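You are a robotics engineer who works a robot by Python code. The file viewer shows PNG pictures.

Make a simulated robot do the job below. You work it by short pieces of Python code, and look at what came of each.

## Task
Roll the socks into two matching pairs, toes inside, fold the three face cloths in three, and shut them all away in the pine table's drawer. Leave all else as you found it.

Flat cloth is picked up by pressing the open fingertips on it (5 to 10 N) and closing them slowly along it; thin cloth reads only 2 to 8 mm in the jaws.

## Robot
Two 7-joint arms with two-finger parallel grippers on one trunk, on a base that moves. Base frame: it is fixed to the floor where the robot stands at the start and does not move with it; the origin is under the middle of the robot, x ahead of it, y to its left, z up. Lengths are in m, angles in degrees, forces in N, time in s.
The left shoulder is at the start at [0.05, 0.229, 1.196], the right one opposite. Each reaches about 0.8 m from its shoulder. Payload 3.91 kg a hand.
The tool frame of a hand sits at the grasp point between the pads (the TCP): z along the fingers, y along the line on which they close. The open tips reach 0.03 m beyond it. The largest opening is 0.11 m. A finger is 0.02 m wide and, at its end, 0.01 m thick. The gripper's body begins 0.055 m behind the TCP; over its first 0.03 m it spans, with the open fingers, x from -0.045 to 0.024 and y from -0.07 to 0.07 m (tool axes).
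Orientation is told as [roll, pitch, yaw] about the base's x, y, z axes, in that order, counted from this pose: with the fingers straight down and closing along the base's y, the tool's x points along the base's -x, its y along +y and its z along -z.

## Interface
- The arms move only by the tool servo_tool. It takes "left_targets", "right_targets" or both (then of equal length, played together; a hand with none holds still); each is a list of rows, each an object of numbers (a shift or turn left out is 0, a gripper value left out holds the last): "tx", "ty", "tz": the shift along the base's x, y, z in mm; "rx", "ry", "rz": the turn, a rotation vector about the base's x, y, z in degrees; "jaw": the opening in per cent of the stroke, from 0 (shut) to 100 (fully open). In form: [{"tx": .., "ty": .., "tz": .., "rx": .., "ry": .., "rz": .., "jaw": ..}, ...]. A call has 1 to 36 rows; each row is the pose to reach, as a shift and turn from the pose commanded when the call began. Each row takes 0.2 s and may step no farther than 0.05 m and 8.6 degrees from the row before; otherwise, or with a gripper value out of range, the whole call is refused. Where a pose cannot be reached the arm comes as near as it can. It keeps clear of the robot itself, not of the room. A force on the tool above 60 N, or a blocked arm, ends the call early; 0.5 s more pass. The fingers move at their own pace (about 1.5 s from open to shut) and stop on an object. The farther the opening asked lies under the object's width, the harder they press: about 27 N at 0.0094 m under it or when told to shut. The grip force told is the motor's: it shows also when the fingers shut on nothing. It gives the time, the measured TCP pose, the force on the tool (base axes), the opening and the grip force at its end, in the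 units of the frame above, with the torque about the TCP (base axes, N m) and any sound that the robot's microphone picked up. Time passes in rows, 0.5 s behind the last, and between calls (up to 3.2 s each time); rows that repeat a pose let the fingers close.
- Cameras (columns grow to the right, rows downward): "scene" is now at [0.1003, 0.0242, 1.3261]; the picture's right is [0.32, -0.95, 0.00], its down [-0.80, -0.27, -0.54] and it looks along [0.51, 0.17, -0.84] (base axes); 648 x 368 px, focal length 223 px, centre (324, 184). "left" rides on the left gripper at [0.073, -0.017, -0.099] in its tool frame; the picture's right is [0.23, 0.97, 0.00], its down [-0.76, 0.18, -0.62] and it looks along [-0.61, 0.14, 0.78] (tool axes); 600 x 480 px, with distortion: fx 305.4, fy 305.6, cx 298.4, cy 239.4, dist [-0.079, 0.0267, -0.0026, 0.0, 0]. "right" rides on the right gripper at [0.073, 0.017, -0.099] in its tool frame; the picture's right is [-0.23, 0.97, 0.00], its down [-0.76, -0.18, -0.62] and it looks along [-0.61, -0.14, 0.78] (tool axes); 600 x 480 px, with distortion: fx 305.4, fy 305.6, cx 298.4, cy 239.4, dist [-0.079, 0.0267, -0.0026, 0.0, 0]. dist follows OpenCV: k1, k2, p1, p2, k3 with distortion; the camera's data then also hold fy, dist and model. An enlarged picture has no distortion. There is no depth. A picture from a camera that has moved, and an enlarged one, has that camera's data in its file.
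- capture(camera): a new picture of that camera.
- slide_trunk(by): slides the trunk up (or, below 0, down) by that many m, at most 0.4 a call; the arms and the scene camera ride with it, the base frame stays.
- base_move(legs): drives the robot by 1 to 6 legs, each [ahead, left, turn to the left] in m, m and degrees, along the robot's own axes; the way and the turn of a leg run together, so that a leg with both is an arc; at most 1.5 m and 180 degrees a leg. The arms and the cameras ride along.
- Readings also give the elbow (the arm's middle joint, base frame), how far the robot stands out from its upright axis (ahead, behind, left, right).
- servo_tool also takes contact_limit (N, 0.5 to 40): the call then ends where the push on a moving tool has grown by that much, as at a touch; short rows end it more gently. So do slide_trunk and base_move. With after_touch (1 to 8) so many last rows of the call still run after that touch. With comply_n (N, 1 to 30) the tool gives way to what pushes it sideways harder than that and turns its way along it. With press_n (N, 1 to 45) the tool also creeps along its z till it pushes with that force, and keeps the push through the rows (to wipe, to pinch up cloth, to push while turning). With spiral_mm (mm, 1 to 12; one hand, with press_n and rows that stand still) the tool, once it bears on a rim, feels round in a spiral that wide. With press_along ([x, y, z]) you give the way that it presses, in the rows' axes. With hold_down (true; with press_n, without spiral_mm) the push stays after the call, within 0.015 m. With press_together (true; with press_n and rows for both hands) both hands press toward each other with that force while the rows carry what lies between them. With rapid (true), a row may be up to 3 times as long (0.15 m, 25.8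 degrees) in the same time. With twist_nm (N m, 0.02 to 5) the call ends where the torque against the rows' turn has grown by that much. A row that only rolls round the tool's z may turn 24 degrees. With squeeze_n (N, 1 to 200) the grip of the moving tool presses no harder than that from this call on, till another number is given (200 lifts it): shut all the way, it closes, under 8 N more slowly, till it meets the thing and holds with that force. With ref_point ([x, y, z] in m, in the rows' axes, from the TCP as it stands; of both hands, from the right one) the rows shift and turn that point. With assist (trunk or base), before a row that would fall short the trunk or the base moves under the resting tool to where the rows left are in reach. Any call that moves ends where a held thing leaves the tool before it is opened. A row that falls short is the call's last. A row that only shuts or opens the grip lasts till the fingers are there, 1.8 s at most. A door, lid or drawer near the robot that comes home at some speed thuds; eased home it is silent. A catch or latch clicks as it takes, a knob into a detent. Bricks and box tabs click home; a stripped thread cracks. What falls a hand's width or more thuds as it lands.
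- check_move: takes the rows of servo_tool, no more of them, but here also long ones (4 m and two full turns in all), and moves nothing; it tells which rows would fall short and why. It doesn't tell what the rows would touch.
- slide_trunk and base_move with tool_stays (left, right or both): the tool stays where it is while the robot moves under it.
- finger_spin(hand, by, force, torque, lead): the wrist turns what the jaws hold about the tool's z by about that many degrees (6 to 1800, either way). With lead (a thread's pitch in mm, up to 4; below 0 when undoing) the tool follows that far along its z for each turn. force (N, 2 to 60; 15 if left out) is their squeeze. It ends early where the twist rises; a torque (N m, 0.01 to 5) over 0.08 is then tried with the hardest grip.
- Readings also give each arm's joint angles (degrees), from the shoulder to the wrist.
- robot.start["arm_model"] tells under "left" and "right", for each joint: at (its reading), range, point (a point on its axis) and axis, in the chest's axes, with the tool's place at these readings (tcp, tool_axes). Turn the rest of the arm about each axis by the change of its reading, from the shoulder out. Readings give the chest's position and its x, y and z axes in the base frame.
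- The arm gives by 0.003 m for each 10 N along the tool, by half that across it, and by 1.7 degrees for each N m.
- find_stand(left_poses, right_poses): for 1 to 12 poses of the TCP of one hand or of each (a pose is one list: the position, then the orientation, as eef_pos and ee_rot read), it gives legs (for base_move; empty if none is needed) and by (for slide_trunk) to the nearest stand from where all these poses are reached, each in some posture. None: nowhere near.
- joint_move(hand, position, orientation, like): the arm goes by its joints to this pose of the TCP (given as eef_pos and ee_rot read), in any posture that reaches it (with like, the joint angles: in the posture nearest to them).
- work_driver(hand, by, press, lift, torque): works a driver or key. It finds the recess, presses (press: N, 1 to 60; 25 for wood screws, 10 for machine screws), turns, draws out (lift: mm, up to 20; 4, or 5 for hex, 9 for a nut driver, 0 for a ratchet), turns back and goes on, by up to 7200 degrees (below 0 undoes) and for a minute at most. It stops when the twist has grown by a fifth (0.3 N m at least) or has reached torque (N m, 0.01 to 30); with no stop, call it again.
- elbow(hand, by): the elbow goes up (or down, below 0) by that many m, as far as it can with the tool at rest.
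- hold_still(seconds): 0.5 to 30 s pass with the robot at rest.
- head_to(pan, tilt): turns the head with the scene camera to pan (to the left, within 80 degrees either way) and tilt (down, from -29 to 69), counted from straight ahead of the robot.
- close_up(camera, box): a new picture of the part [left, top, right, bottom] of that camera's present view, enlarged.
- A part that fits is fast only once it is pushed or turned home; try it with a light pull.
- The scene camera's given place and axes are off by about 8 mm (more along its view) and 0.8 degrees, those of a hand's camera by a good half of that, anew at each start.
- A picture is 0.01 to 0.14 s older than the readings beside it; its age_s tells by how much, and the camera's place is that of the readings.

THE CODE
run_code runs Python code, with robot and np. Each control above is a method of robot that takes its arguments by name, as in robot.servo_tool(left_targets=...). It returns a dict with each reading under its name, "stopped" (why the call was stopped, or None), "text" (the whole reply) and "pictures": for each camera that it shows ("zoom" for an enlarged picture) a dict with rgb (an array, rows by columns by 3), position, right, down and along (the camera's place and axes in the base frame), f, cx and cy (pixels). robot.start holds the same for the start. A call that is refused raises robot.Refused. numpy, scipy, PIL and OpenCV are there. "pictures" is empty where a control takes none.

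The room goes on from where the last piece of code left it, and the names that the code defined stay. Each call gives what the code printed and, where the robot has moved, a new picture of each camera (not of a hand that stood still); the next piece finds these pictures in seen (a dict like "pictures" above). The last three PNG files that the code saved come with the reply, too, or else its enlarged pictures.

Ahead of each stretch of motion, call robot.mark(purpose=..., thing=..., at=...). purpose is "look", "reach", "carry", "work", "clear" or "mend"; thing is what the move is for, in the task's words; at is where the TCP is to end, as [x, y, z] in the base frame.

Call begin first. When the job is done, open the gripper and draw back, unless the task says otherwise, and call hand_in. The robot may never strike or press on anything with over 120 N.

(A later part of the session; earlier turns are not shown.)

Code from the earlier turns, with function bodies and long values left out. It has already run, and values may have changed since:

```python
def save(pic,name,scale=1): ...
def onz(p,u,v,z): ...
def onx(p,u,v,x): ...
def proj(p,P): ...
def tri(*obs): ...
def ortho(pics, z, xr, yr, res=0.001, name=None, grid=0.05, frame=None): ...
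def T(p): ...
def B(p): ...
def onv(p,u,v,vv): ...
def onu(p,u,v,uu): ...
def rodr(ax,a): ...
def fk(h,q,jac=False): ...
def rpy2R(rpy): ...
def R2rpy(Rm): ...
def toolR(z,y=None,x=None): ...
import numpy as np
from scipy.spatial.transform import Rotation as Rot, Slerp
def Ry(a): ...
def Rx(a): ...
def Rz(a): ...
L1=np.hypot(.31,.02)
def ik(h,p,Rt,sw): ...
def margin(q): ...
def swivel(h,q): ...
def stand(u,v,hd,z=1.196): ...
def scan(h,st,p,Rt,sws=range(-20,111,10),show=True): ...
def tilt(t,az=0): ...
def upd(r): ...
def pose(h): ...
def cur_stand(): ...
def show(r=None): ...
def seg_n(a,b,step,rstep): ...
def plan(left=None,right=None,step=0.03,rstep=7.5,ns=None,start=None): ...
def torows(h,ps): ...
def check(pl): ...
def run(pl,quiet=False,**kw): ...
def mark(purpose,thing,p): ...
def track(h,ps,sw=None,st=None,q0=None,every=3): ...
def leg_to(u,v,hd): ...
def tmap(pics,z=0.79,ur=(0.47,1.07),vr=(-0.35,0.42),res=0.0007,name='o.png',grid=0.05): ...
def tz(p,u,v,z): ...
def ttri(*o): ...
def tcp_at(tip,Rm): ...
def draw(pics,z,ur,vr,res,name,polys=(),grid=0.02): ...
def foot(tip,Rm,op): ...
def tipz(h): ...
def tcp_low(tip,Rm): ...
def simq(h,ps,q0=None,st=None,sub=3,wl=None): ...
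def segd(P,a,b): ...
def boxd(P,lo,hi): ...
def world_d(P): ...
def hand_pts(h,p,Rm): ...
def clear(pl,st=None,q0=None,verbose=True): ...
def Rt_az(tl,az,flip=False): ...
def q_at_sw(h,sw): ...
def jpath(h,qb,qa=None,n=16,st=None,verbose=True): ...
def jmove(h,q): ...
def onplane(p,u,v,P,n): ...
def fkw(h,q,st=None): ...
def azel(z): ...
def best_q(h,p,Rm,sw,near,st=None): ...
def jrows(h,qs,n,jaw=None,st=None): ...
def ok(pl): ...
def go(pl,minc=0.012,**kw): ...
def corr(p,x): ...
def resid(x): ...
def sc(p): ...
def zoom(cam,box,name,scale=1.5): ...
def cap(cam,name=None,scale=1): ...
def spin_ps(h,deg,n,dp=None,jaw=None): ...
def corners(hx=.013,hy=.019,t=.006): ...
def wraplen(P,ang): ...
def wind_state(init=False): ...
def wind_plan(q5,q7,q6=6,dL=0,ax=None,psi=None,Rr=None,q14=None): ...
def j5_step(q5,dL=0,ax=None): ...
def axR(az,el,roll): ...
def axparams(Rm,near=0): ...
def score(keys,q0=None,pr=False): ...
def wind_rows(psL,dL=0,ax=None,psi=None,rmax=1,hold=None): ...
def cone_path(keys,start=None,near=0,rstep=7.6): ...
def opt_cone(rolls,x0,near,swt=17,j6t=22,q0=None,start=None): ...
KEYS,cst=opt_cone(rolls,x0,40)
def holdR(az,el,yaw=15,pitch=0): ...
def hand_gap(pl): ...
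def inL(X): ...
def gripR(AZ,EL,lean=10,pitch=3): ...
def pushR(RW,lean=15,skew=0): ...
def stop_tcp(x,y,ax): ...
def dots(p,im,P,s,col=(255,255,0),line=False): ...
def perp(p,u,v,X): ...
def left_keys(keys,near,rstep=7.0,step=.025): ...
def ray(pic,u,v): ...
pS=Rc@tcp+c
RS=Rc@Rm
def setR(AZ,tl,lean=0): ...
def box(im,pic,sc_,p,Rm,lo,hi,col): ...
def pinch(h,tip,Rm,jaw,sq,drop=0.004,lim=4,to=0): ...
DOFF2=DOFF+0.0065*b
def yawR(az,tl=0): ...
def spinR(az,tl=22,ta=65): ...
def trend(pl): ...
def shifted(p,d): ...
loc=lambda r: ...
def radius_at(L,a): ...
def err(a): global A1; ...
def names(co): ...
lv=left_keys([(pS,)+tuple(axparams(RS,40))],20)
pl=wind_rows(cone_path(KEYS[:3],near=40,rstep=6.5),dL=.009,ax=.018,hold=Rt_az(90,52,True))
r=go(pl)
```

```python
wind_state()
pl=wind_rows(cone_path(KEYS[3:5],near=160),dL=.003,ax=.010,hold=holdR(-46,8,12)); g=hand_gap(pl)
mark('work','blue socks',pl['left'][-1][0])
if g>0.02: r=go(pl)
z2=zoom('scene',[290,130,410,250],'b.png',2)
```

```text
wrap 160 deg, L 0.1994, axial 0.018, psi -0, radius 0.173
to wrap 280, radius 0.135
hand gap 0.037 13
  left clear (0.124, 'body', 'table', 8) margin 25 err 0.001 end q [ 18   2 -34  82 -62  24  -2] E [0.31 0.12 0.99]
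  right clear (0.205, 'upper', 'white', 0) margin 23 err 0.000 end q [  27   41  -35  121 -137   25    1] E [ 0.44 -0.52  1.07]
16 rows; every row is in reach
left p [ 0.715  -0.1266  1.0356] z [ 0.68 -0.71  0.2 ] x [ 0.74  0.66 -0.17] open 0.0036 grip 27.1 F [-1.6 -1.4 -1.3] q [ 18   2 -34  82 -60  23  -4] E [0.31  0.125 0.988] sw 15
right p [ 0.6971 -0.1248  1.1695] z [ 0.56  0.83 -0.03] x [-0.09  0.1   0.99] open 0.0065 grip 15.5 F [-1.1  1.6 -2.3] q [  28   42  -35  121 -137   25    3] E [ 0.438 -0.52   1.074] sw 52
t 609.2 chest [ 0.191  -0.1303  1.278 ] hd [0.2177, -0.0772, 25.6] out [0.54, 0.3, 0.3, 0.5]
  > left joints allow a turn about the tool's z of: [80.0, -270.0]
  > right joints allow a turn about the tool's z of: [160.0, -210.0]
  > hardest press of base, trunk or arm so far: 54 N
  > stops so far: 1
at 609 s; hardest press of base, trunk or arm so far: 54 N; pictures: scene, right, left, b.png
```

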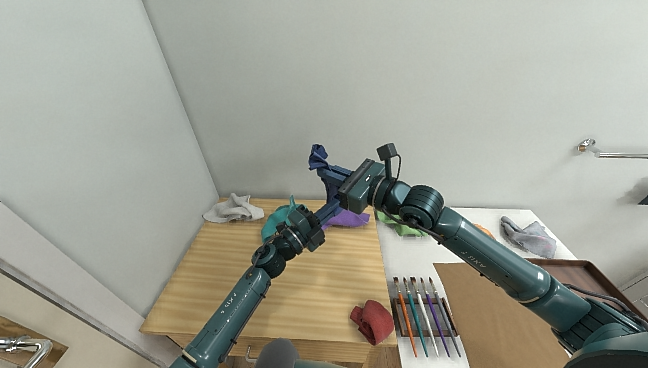

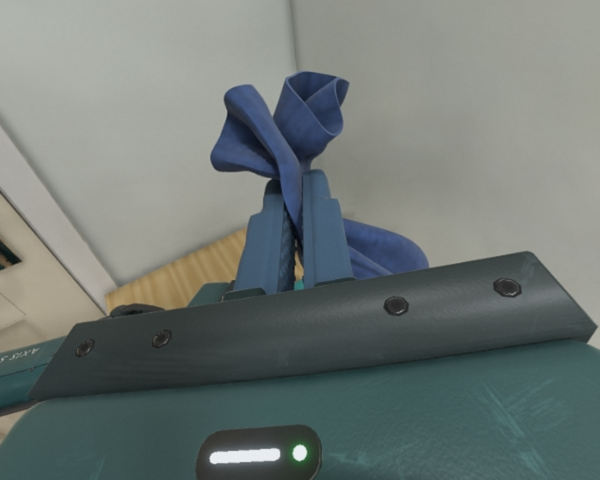

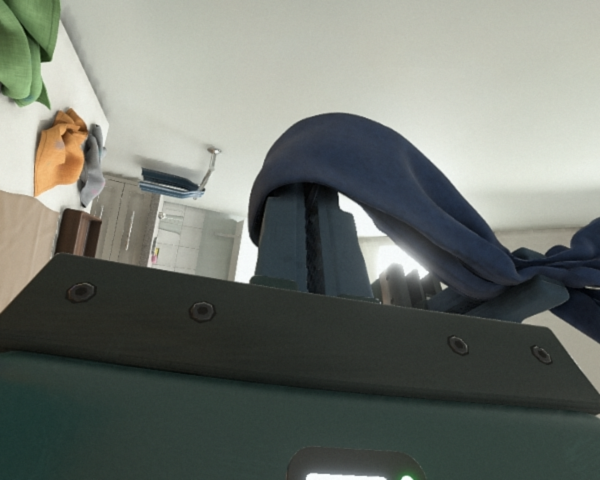

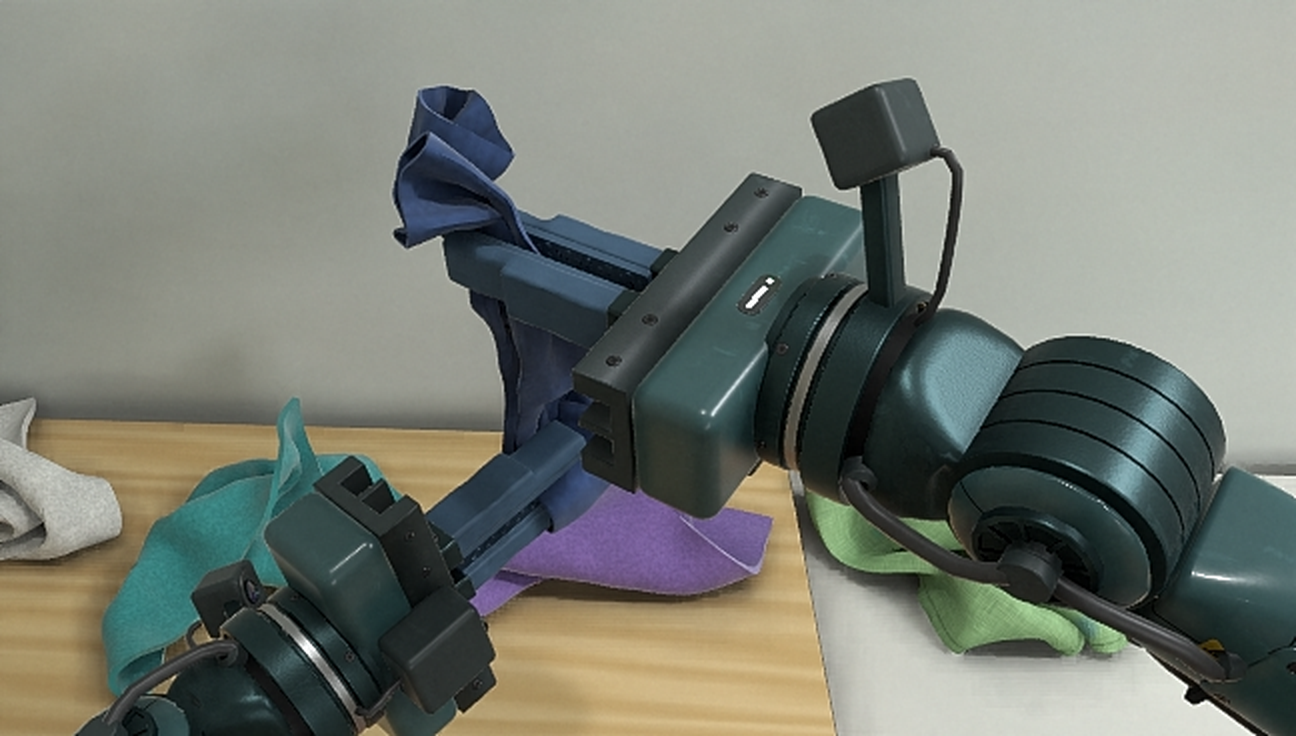

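```python
wind_state()
pl=wind_rows(cone_path(KEYS[5:6],near=280),dL=-.002,ax=-.012,hold=holdR(-42,16,24)); g=hand_gap(pl)
mark('work','blue socks',pl['left'][-1][0])
if g>0.018: r=go(pl)
z2=zoom('scene',[290,130,410,250],'b.png',2)
```

```text
wrap 280 deg, L 0.2018, axial 0.011, psi -0, radius 0.134
to wrap 340, radius 0.109
hand gap 0.044 7
  left clear (0.124, 'cam', 'table', 7) margin 25 err 0.001 end q [ 18   3 -35  82 -38  23  34] E [0.31 0.13 0.99]
  right clear (0.221, 'upper', 'white', 0) margin 23 err 0.000 end q [ 52  50 -63 115 -98  13 -29] E [ 0.49 -0.54  1.16]
8 rows; every row is in reach
left p [ 0.7193 -0.1138  1.0602] z [ 0.69 -0.64  0.34] x [ 0.46  0.04 -0.88] open 0.0036 grip 26.7 F [-1.9 -1.  -1.2] q [ 18   3 -35  81 -36  23  33] E [0.312 0.126 0.989] sw 16
right p [ 0.6798 -0.0925  1.1597] z [ 0.32  0.94 -0.11] x [-0.21  0.18  0.96] open 0.0063 grip 15.4 F [-0.3  1.4 -2.5] q [ 54  51 -65 115 -99  12 -28] E [ 0.491 -0.542  1.161] sw 74
t 611.6 chest [ 0.1909 -0.1304  1.2785] hd [0.2177, -0.0772, 25.6] out [0.56, 0.3, 0.3, 0.53]
  > left joints allow a turn about the tool's z of: [60.0, -210.0]
  > right joints allow a turn about the tool's z of: [210.0, -210.0]
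  > hardest press of base, trunk or arm so far: 54 N
  > stops so far: 1
at 612 s; hardest press of base, trunk or arm so far: 54 N; pictures: scene, right, left, b.png
```

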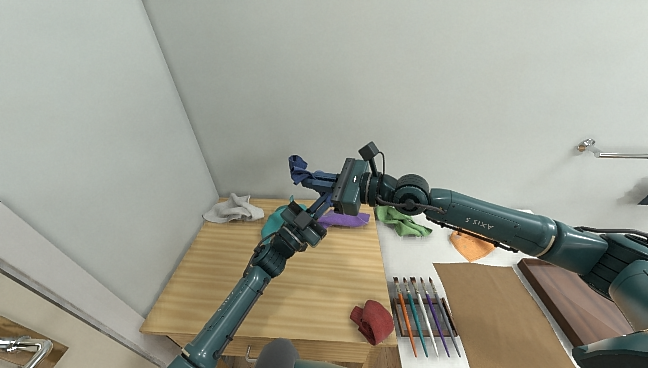

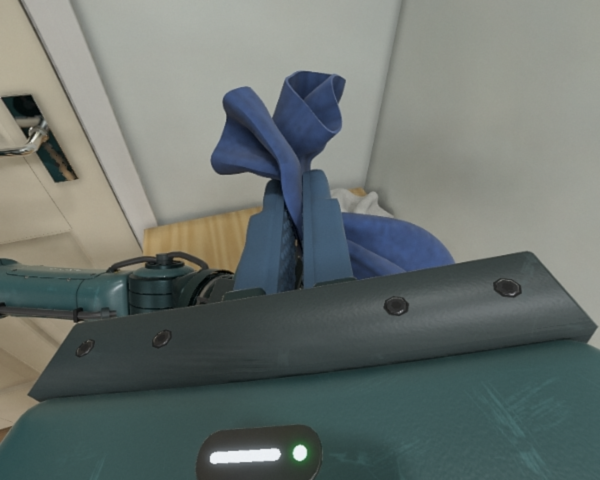

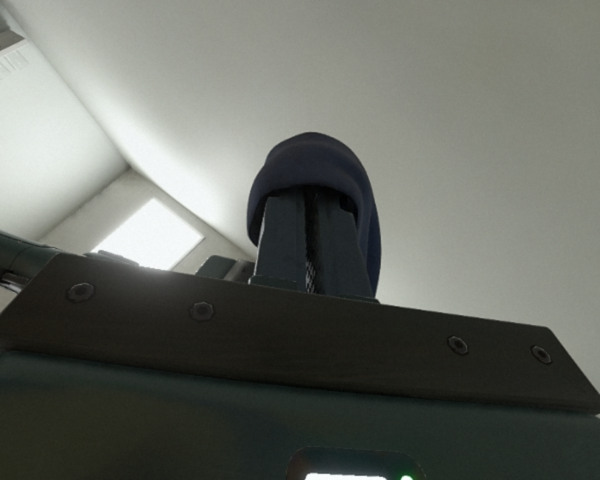

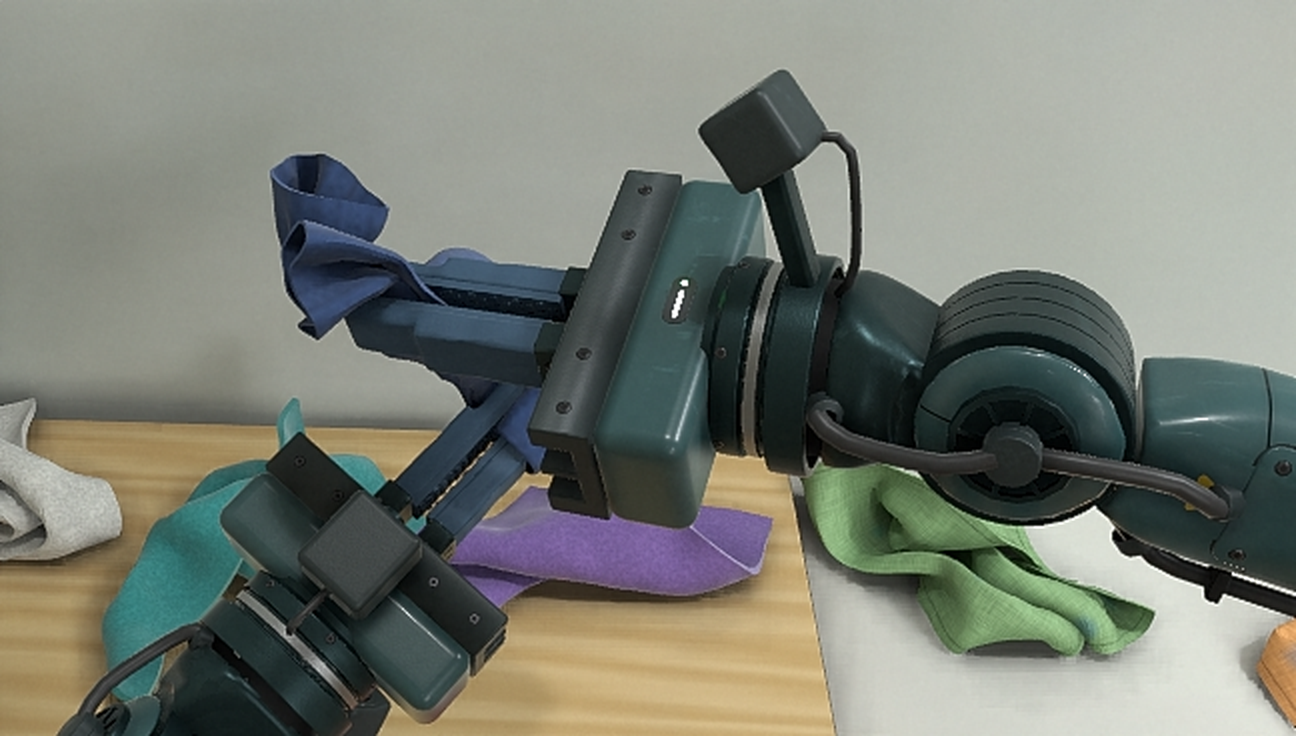

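```python
wind_state()
pl=wind_rows(cone_path([(-33.5,25.5,410)],near=340),dL=.003,ax=.016,hold=holdR(-35,24,24)); g=hand_gap(pl)
mark('work','blue socks',pl['left'][-1][0])
if g>0.018: r=go(pl)
z2=zoom('scene',[270,130,390,250],'b.png',2)
```

```text
wrap 340 deg, L 0.1997, axial -0.012, psi 0, radius 0.109
to wrap 410, radius 0.085
hand gap 0.019 2
  left clear (0.125, 'cam', 'table', 0) margin 26 err 0.001 end q [ 19   3 -36  81  -8  22  74] E [0.31 0.13 0.99]
  right clear (0.253, 'body', 'back', 9) margin 30 err 0.000 end q [ 53  45 -58 105 -72  26 -63] E [ 0.51 -0.52  1.15]
10 rows; every row is in reach
left p [ 0.7309 -0.0868  1.0779] z [ 0.75 -0.5   0.43] x [-0.2  -0.79 -0.58] open 0.0036 grip 27.0 F [-1.7 -1.7 -1. ] q [ 19   3 -35  82 -10  22  76] E [0.312 0.128 0.989] sw 16
right p [ 0.7094 -0.0869  1.1633] z [ 0.22  0.96 -0.16] x [-0.33  0.23  0.91] open 0.0063 grip 15.1 F [-1.1  2.  -2.4] q [ 54  45 -58 105 -72  26 -63] E [ 0.506 -0.518  1.149] sw 68
t 614.3 chest [ 0.191  -0.1303  1.278 ] hd [0.2177, -0.0772, 25.6] out [0.57, 0.3, 0.3, 0.51]
  > left joints allow a turn about the tool's z of: [70.0, -140.0]
  > right joints allow a turn about the tool's z of: [350.0, -110.0]
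  > hardest press of base, trunk or arm so far: 54 N
  > stops so far: 1
at 614 s; hardest press of base, trunk or arm so far: 54 N; pictures: scene, right, left, b.png
```

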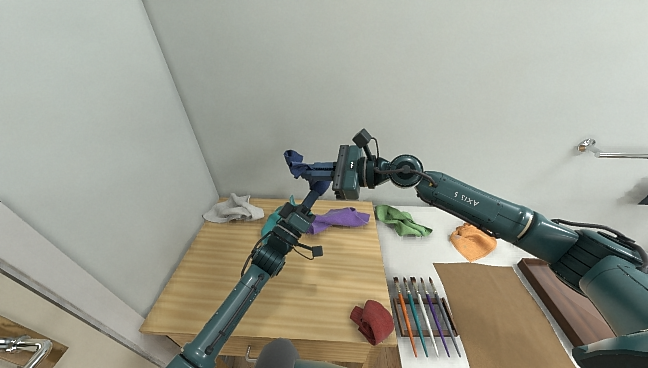

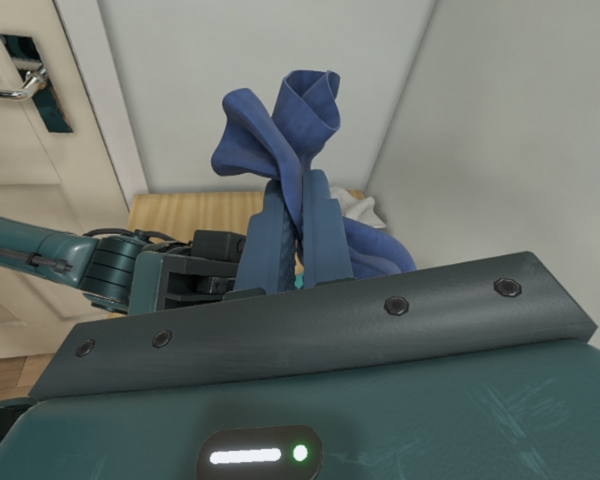

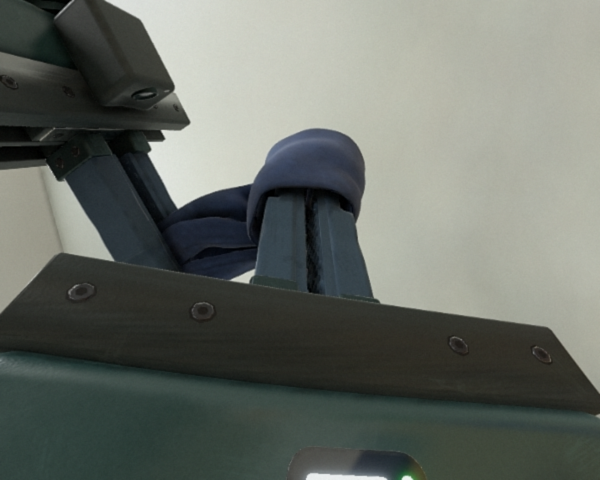

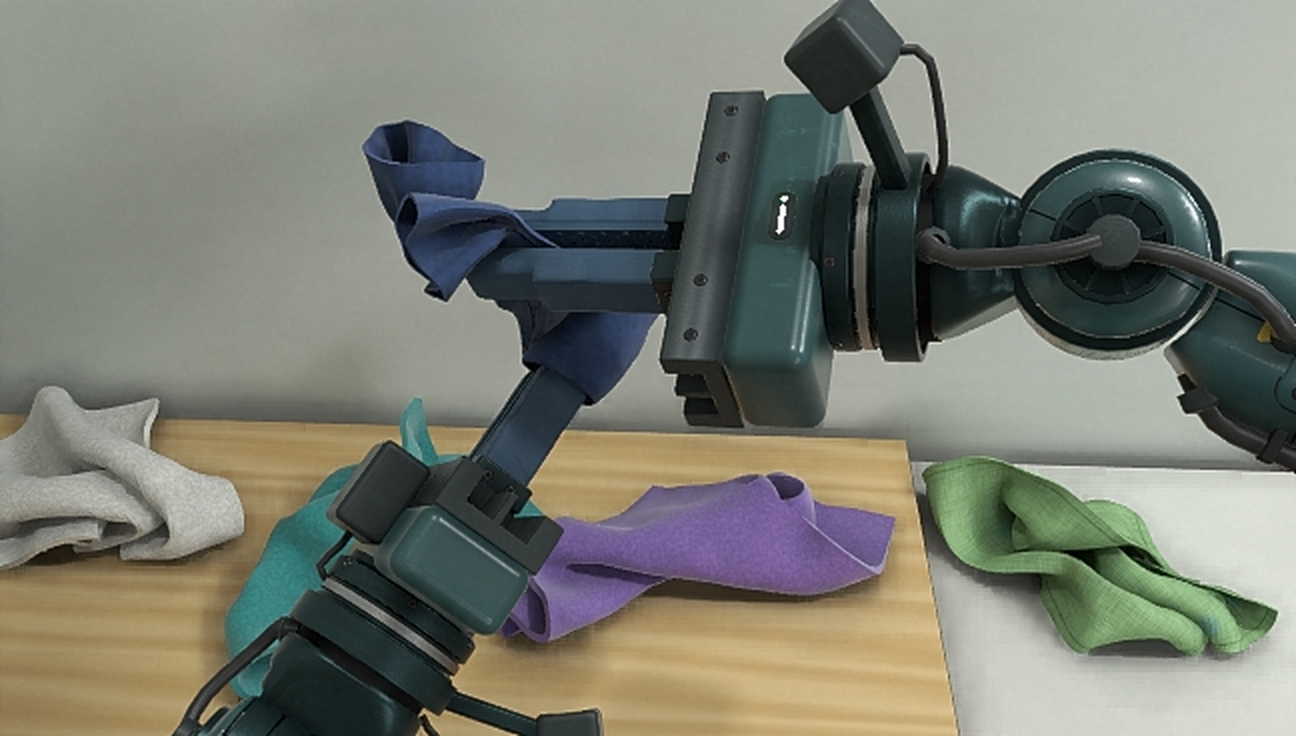

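```python
wind_state()
pl=wind_rows(cone_path([(-27,26.5,446)],near=410,rstep=3.4),dL=.006,ax=.034,psi=50,hold=holdR(-29,24,22)); g=hand_gap(pl)
# finger clearance to the left hand's axis
pl_,Rl_,_=pl['left'][-1]; pr_,Rr_,_=pl['right'][-1]
print(np.round([Rl_.T@(pr_+Rr_@np.array(v)-pl_) for v in ((-.01,.013,.03),(-.01,-.013,.03),(-.01,.013,0),(-.01,-.013,0))],3))
mark('work','blue socks',pl['left'][-1][0])
if g>0.012: r=go(pl)
z2=zoom('scene',[270,130,390,250],'b.png',2)
```

```text
wrap 410 deg, L 0.2030, axial 0.016, psi 1, radius 0.085
to wrap 496, radius 0.050
hand gap 0.037 0
[[ 0.015 -0.022  0.04 ]
 [ 0.024 -0.024  0.015]
 [ 0.043 -0.024  0.05 ]
 [ 0.052 -0.026  0.026]]
  left clear (0.133, 'upper', 'lever', 1) margin 26 err 0.000 end q [ 18   3 -35  82   4  21  95] E [0.31 0.13 0.99]
  right clear (0.223, 'body', 'back', 10) margin 39 err 0.000 end q [ 45  43 -47  94 -58  39 -86] E [ 0.49 -0.51  1.12]
11 rows; every row is in reach
left p [ 0.7396 -0.0715  1.0788] z [ 0.8  -0.41  0.44] x [-0.42 -0.9  -0.06] open 0.0036 grip 26.7 F [-0.4 -7.9 -5. ] q [ 18   2 -35  81   5  22  94] E [0.311 0.124 0.989] sw 15
right p [ 0.7333 -0.1176  1.13  ] z [ 0.14  0.98 -0.14] x [-0.36  0.19  0.91] open 0.0065 grip 15.3 F [-1.7  8.4  1.7] q [ 45  42 -47  94 -58  39 -86] E [ 0.49  -0.51   1.117] sw 61
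t 617.3 chest [ 0.1908 -0.1304  1.278 ] hd [0.2177, -0.0772, 25.6] out [0.58, 0.3, 0.3, 0.5]
  > left joints allow a turn about the tool's z of: [70.0, -120.0]
  > right joints allow a turn about the tool's z of: [340.0, -90.0]
  > hardest press of base, trunk or arm so far: 54 N
  > stops so far: 1
at 617 s; hardest press of base, trunk or arm so far: 54 N; pictures: scene, right, left, b.png
```

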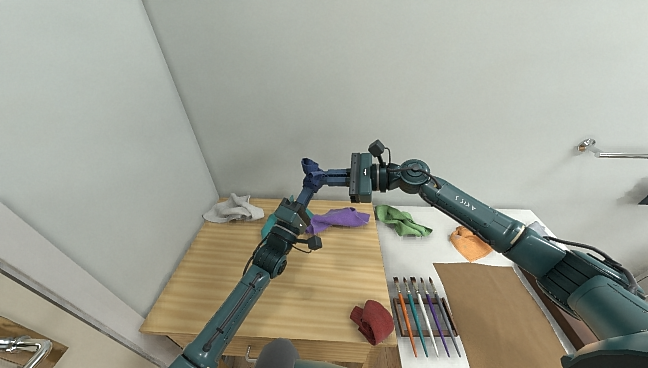

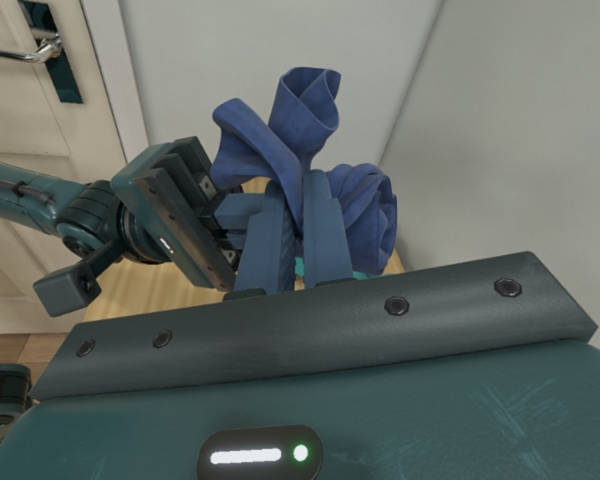

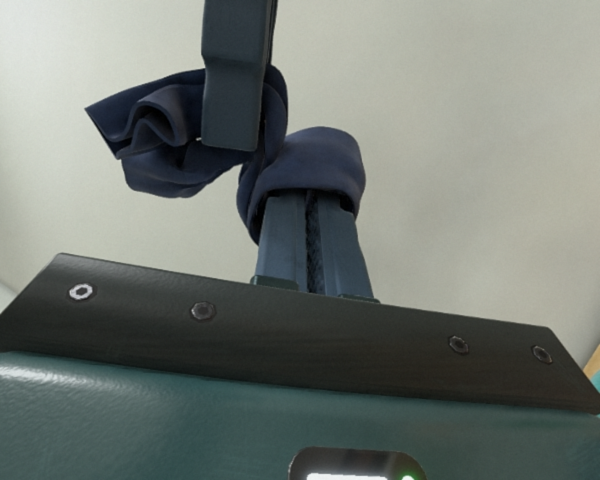

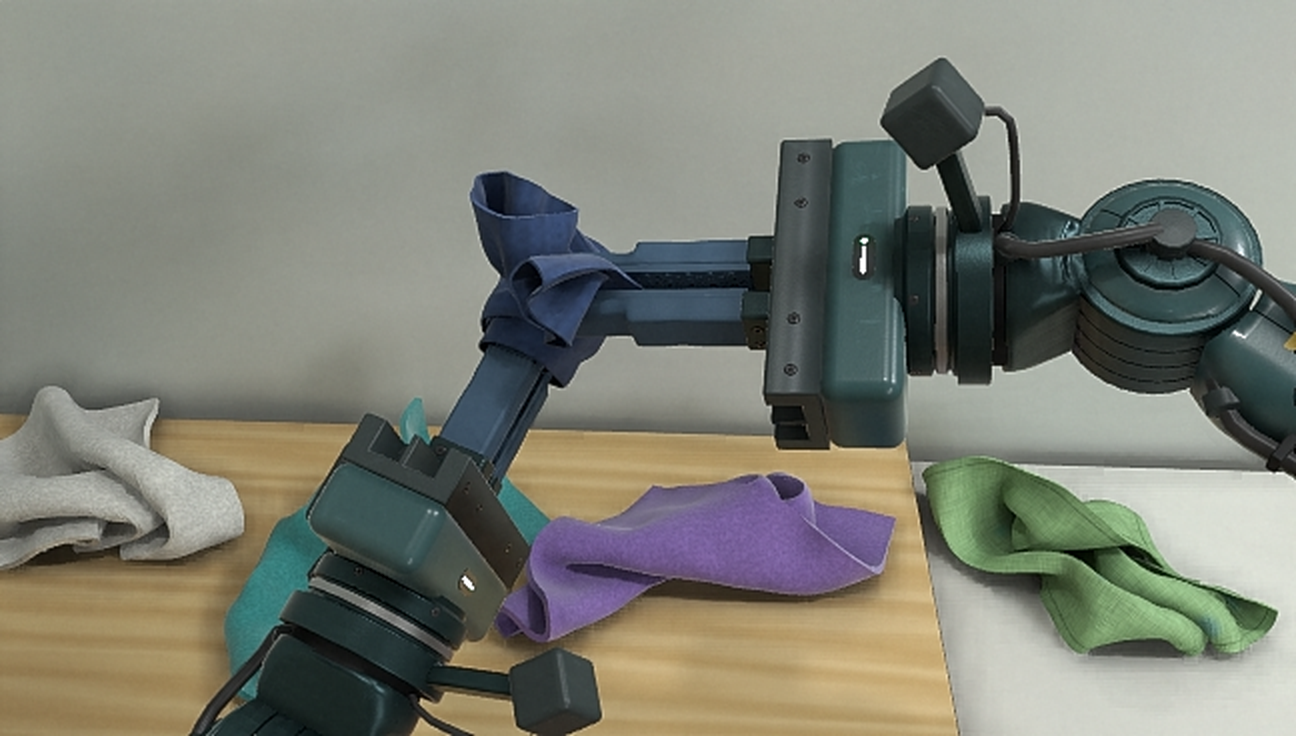

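```python
pR,RR=pose('right')
psL=cone_path([(-27,26.5,428)],near=446,rstep=1.5)
n=len(psL); print(n)
psR=[]
for i in range(n):
    f=(i+1)/n; back=np.interp(f,[0,.25,.65,1],[0,.006,.036,.066]); dn=np.interp(f,[0,.25,.65,1],[0,.001,.012,.02]); jw=np.interp(f,[0,.08,.25,.65,1],[10,10,11,14,50])
    psR.append((pR-back*RR[:,2]-dn*RR[:,0],RR,jw))
pl={'left':psL,'right':psR}; g=hand_gap(pl)
mark('clear','blue socks',psR[-1][0])
if g>0.012: r=go(pl)
z2=zoom('scene',[270,130,390,250],'b.png',2)
```

```text
12
hand gap 0.074 0
  left clear (0.137, 'fore', 'table', 11) margin 24 err 0.000 end q [ 17   1 -32  81  -3  22  82] E [0.31 0.12 0.99]
  right clear (0.224, 'body', 'back', 0) margin 50 err 0.000 end q [ 38  49 -40  94 -50  46 -94] E [ 0.46 -0.55  1.12]
12 rows; every row is in reach
left p [ 0.7389 -0.0688  1.0819] z [ 0.79 -0.41  0.45] x [-0.27 -0.9  -0.33] open 0.0036 grip 27.2 F [-1.4 -1.4 -1.6] q [ 17   1 -32  81  -2  22  82] E [0.308 0.118 0.987] sw 12
right p [ 0.7322 -0.1892  1.1178] z [ 0.15  0.98 -0.15] x [-0.35  0.2   0.91] open 0.0544 grip 0.1 F [-1.   1.8 -1.7] q [ 38  50 -40  94 -50  46 -93] E [ 0.458 -0.547  1.12 ] sw 63
t 620.4 chest [ 0.191  -0.1303  1.278 ] hd [0.2177, -0.0772, 25.6] out [0.58, 0.3, 0.3, 0.53]
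  > left joints allow a turn about the tool's z of: [50.0, -130.0]
  > right joints allow a turn about the tool's z of: [330.0, -90.0]
  > hardest press of base, trunk or arm so far: 54 N
  > stops so far: 1
at 621 s; hardest press of base, trunk or arm so far: 54 N; pictures: scene, right, left, b.png
```

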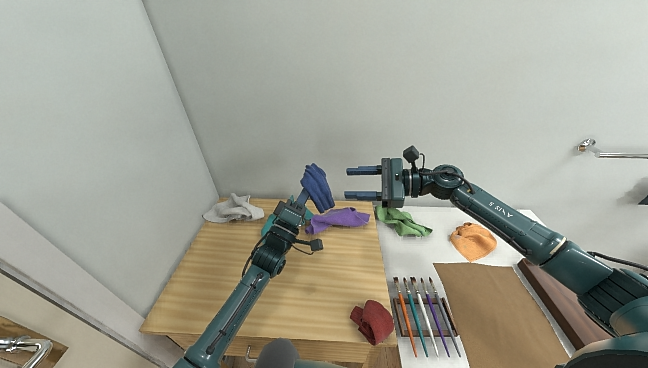

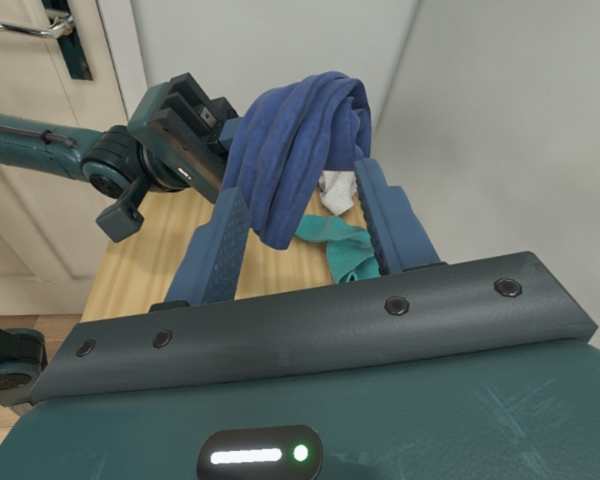

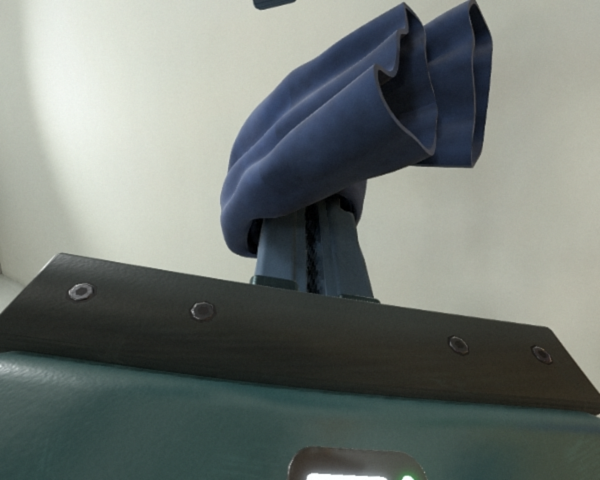

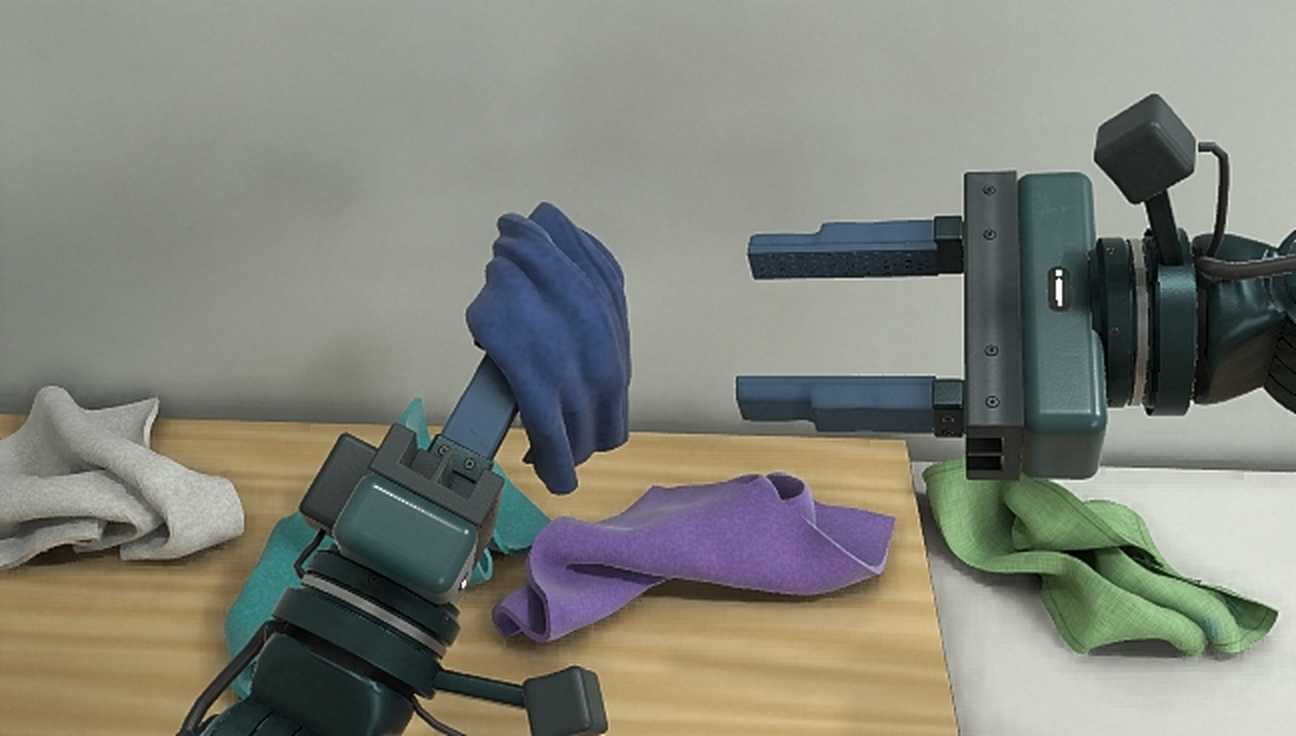

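```python
pW=np.array([0.70,-0.075,0.958]); AZ,EL=-27,4
Rg,a_,up_,b_=gripR(AZ,EL); pg2=pW+0.047*a_+0.007*up_-DOFF2-0.003*b_
psL=left_keys([(pW,AZ,EL,448)],428,rstep=1.8,step=.007); n=len(psL)
pR,RR=pose('right')
Rmid=Rot.from_rotvec(Rot.from_matrix(Rg@RR.T).as_rotvec()*.5).as_matrix()@RR
WR=[((0.75,-0.20,1.11),Rmid,70),(pg2+0.085*up_,Rg,85)]
pr=plan(right=WR,step=.02)['right']; print(n,len(pr))
m=max(n,len(pr)); psL2=psL+[psL[-1]]*(m-n); pr2=pr+[pr[-1]]*(m-len(pr))
pl={'left':psL2,'right':pr2}; hand_gap(pl); w,o=clear(pl)
qe=o['right'][-1][0]
for x in o['right'][::3]: print(np.round(x[0]).astype(int))
pl2=plan(right=[(pg2,Rg,85),((0.73,-0.2,0.93),setR(-30,40),0),((0.68,-0.22,0.848),setR(-30,55),0)],start={'right':(pr[-1][0],Rg)}); clear(pl2,q0={'right':qe});
```

```text
19 20
hand gap 0.099 13
  left clear (0.08, 'body', 'table', 18) margin 24 err 0.000 end q [ 10   7 -38  84   6   6  93] E [0.26 0.14 0.98]
  right clear (0.201, 'cam', 'back', 19) margin 20 err 0.001 end q [  77   16  -73   69 -101   95   87] E [ 0.58 -0.36  1.21]
[ 39  52 -43  98 -53  39 -84]
[ 52  60 -61 106 -74  25 -40]
[  63   60  -69  111 -106   33   11]
[  67   55  -69  110 -113   52   36]
[  72   44  -71  104 -115   70   58]
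[  75   31  -72   92 -110   83   73]
[  76   20  -73   75 -103   92   84]
  right clear (0.021, 'body', 'table', 12) margin 23 err 0.001 end q [ 33  52 -73  91 -93   9  53] E [ 0.43 -0.55  1.11]
at 621 s; hardest press of base, trunk or arm so far: 54 N; pictures: none, as the robot has not moved
```

```python
mark('reach','blue sock roll',pg2)
r=go(pl)
z2=zoom('scene',[280,170,380,270],'b.png',2)
cr=zoom('right',[150,60,450,300],'a.png',1.5)
```

```text
left clear (0.08, 'body', 'table', 18) margin 24 err 0.000 end q [ 10   7 -38  84   6   6  93] E [0.26 0.14 0.98]
  right clear (0.201, 'cam', 'back', 19) margin 20 err 0.001 end q [  77   16  -73   69 -101   95   87] E [ 0.58 -0.36  1.21]
20 rows; every row is in reach
left p [ 0.6998 -0.0748  0.9586] z [ 0.89 -0.45  0.07] x [-0.45 -0.89 -0.03] open 0.0036 grip 27.2 F [-0.9 -2.  -1.7] q [ 10   7 -38  84   7   7  92] E [0.262 0.14  0.976] sw 16
right p [ 0.7356 -0.0917  1.0586] z [-0.07  0.09 -0.99] x [ 0.89 -0.44 -0.11] open 0.0935 grip 0.1 F [-0.6  0.4 -1. ] q [  77   15  -74   68 -100   95   87] E [ 0.584 -0.357  1.217] sw 73
t 625.4 chest [ 0.1909 -0.1305  1.278 ] hd [0.2177, -0.0772, 25.6] out [0.62, 0.3, 0.32, 0.36]
  > left joints allow a turn about the tool's z of: [130.0, -130.0]
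  > right joints allow a turn about the tool's z of: [80.0, -260.0]
  > hardest press of base, trunk or arm so far: 54 N
  > stops so far: 1
at 626 s; hardest press of base, trunk or arm so far: 54 N; pictures: scene, right, left, b.png, a.png
```

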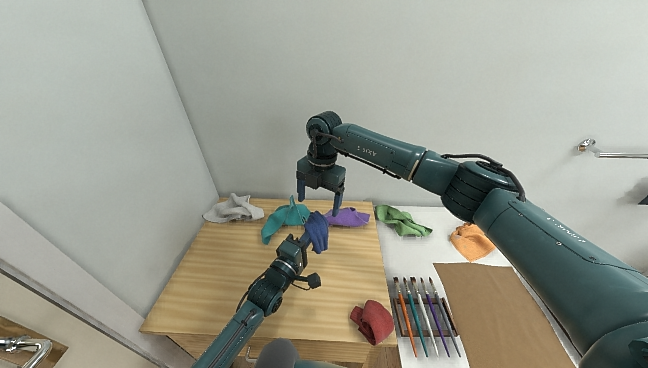

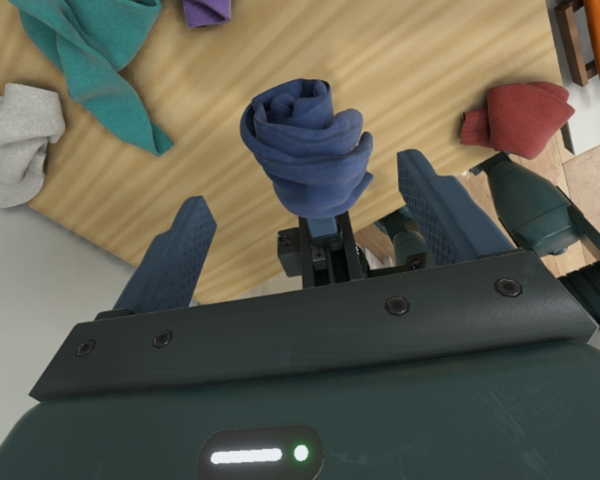

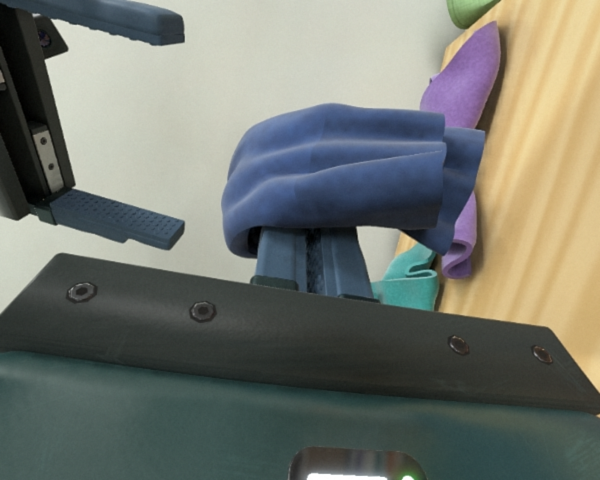

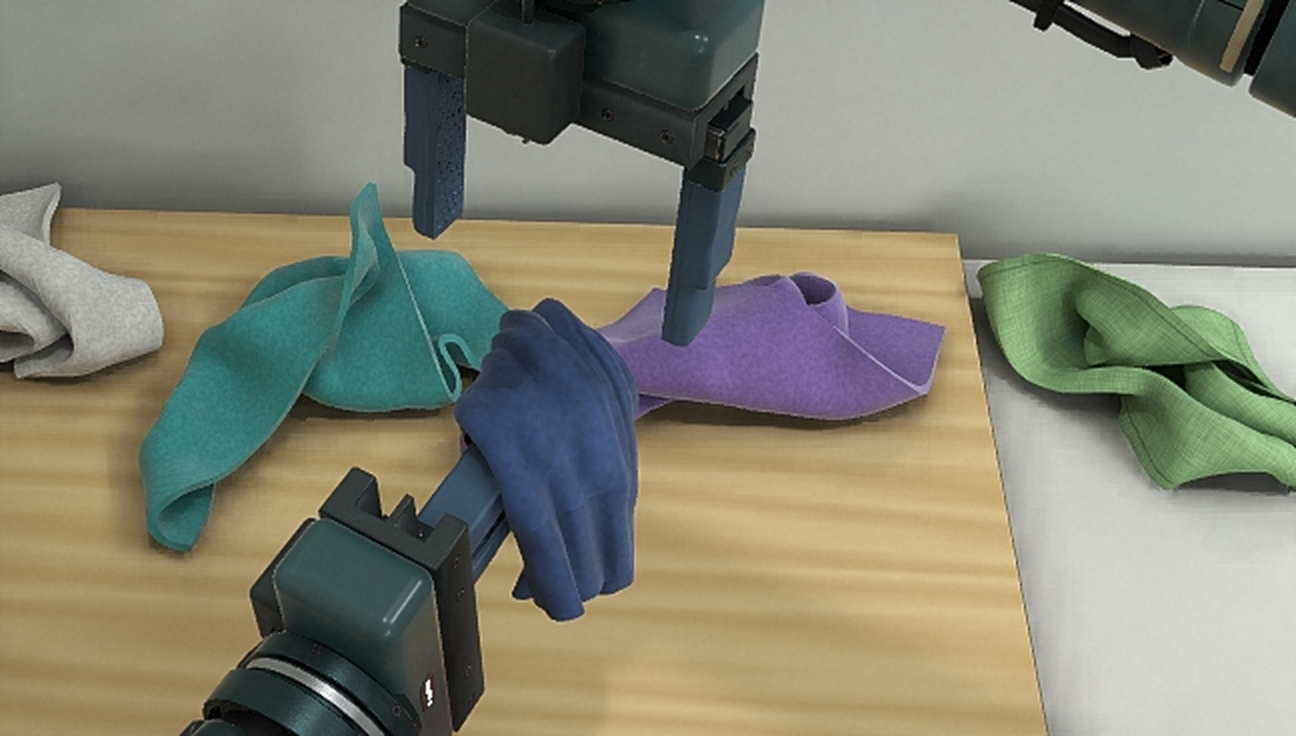

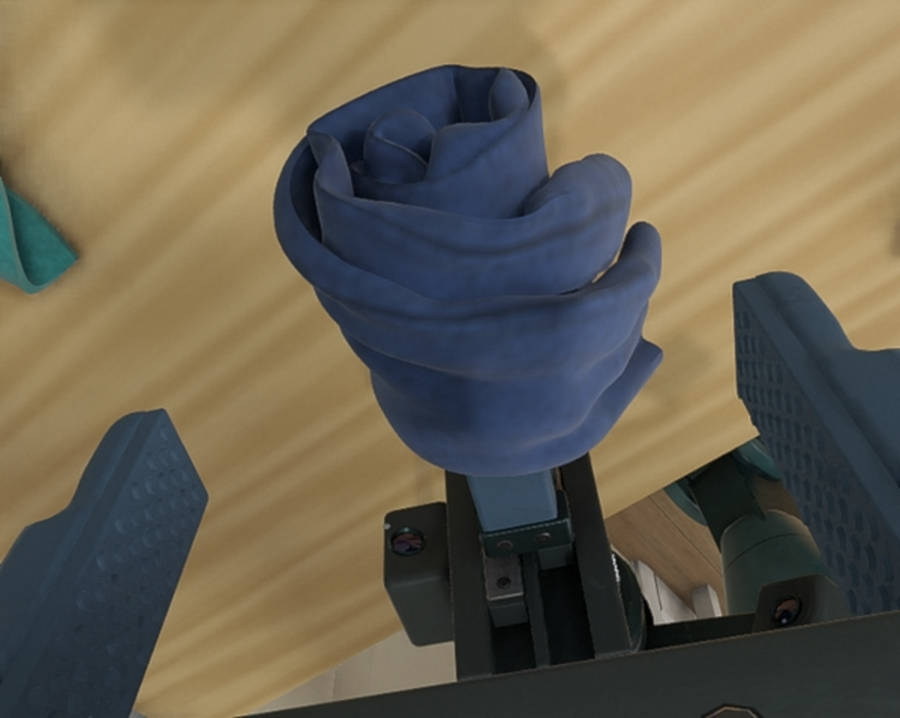

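```python
pL,RL=pose('left'); cl=zoom('left',[200,60,520,300],'c.png',1.5)
print(RL)
def L_(P): return np.round(RL.T@(P-pL),3)
s=1.5
for nm,(x,y) in dict(core=(395,115),farrim=(450,67),farrimR=(520,72),rimL=(310,130),Atail=(600,157),Btail=(645,224),Btail2=(660,350),Btop=(450,305),Atop=(450,215)).items():
    print(nm,[L_(onplane(cr,x/s,y/s,pL+up_*h,up_)) for h in (0.025,0,-0.025,-0.05)])
```

```text
[[-0.4506  0.0826  0.8889]
 [-0.892  -0.0027 -0.4519]
 [-0.0349 -0.9966  0.0749]]
core [array([-0.005, -0.024,  0.073]), array([-0.008,  0.001,  0.062]), array([-0.011,  0.026,  0.052]), array([-0.014,  0.051,  0.042])]
farrim [array([ 0.006, -0.025,  0.078]), array([0.005, 0.   , 0.069]), array([0.003, 0.025, 0.059]), array([0.002, 0.05 , 0.05 ])]
farrimR [array([ 0.017, -0.025,  0.075]), array([ 0.018, -0.   ,  0.065]), array([0.018, 0.025, 0.055]), array([0.019, 0.05 , 0.045])]
rimL [array([-0.02 , -0.024,  0.074]), array([-0.026,  0.001,  0.063]), array([-0.031,  0.026,  0.053]), array([-0.037,  0.052,  0.043])]
Atail [array([ 0.029, -0.026,  0.058]), array([ 0.031, -0.001,  0.045]), array([0.034, 0.024, 0.032]), array([0.036, 0.049, 0.019])]
Btail [array([ 0.036, -0.026,  0.043]), array([ 0.039, -0.001,  0.027]), array([0.043, 0.024, 0.012]), array([ 0.047,  0.048, -0.003])]
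Btail2 [array([ 0.037, -0.026,  0.012]), array([ 0.041, -0.001, -0.008]), array([ 0.045,  0.023, -0.028]), array([ 0.049,  0.048, -0.048])]
Btop [array([-0.004, -0.025,  0.033]), array([-0.007,  0.   ,  0.016]), array([-0.01 ,  0.025, -0.   ]), array([-0.013,  0.05 , -0.017])]
Atop [array([ 0.   , -0.025,  0.053]), array([-0.002,  0.   ,  0.039]), array([-0.004,  0.025,  0.025]), array([-0.007,  0.05 ,  0.012])]
at 629 s; hardest press of base, trunk or arm so far: 54 N; pictures: c.png
```

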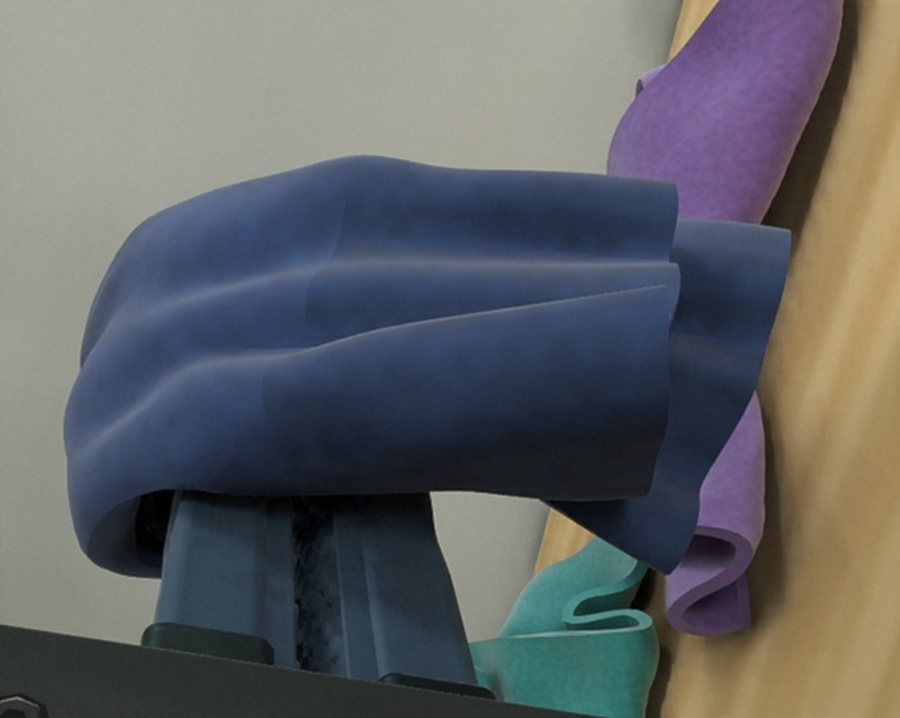

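```python
pg2=pW+0.045*a_+0.005*up_-DOFF2-0.003*b_
c0=pg2+0.003*b_   # centred on the axis
W=[(pg2-0.024*a_+0.045*up_,Rg,88),(pg2-0.025*a_,Rg,88),(c0-0.025*a_+0.0185*b_,Rg,68),(c0-0.025*a_+0.0185*b_,Rg,68),(c0+0.0185*b_,Rg,68)]
pl=plan(right=W,step=.015,ns=[0,0,4,1,5]); hand_gap({'left':[(pL,RL,0)]*len(pl['right']),'right':pl['right']})
mark('work','blue sock roll',W[-1][0])
r=go(pl,squeeze_n=10)
cl=zoom('left',[200,40,520,280],'c.png',1.5)
cr=zoom('right',[170,40,470,280],'a.png',1.5)
```

```text
hand gap 0.033 9
  right clear (0.187, 'cam', 'back', 17) margin 21 err 0.000 end q [  71    9  -77   56 -104   85   81] E [ 0.57 -0.33  1.18]
18 rows; every row is in reach
left p [ 0.7002 -0.0744  0.9587] z [ 0.89 -0.45  0.07] x [-0.45 -0.89 -0.03] open 0.0036 grip 26.5 F [ 0.5 -0.9 -1.5] q [ 10   7 -38  84   7   7  92] E [0.262 0.14  0.976] sw 16
right p [ 0.7498 -0.0749  0.972 ] z [-0.07  0.1  -0.99] x [ 0.89 -0.44 -0.1 ] open 0.0751 grip 0.6 F [-1.9 -0.4 -1.3] q [  71   10  -77   56 -104   85   81] E [ 0.575 -0.328  1.183] sw 73
t 633.6 chest [ 0.191  -0.1302  1.278 ] hd [0.2177, -0.0772, 25.6] out [0.64, 0.3, 0.32, 0.33]
  > right joints allow a turn about the tool's z of: [90.0, -250.0]
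  > hardest press of base, trunk or arm so far: 54 N
  > stops so far: 1
at 634 s; hardest press of base, trunk or arm so far: 54 N; pictures: scene, right, c.png, a.png
```

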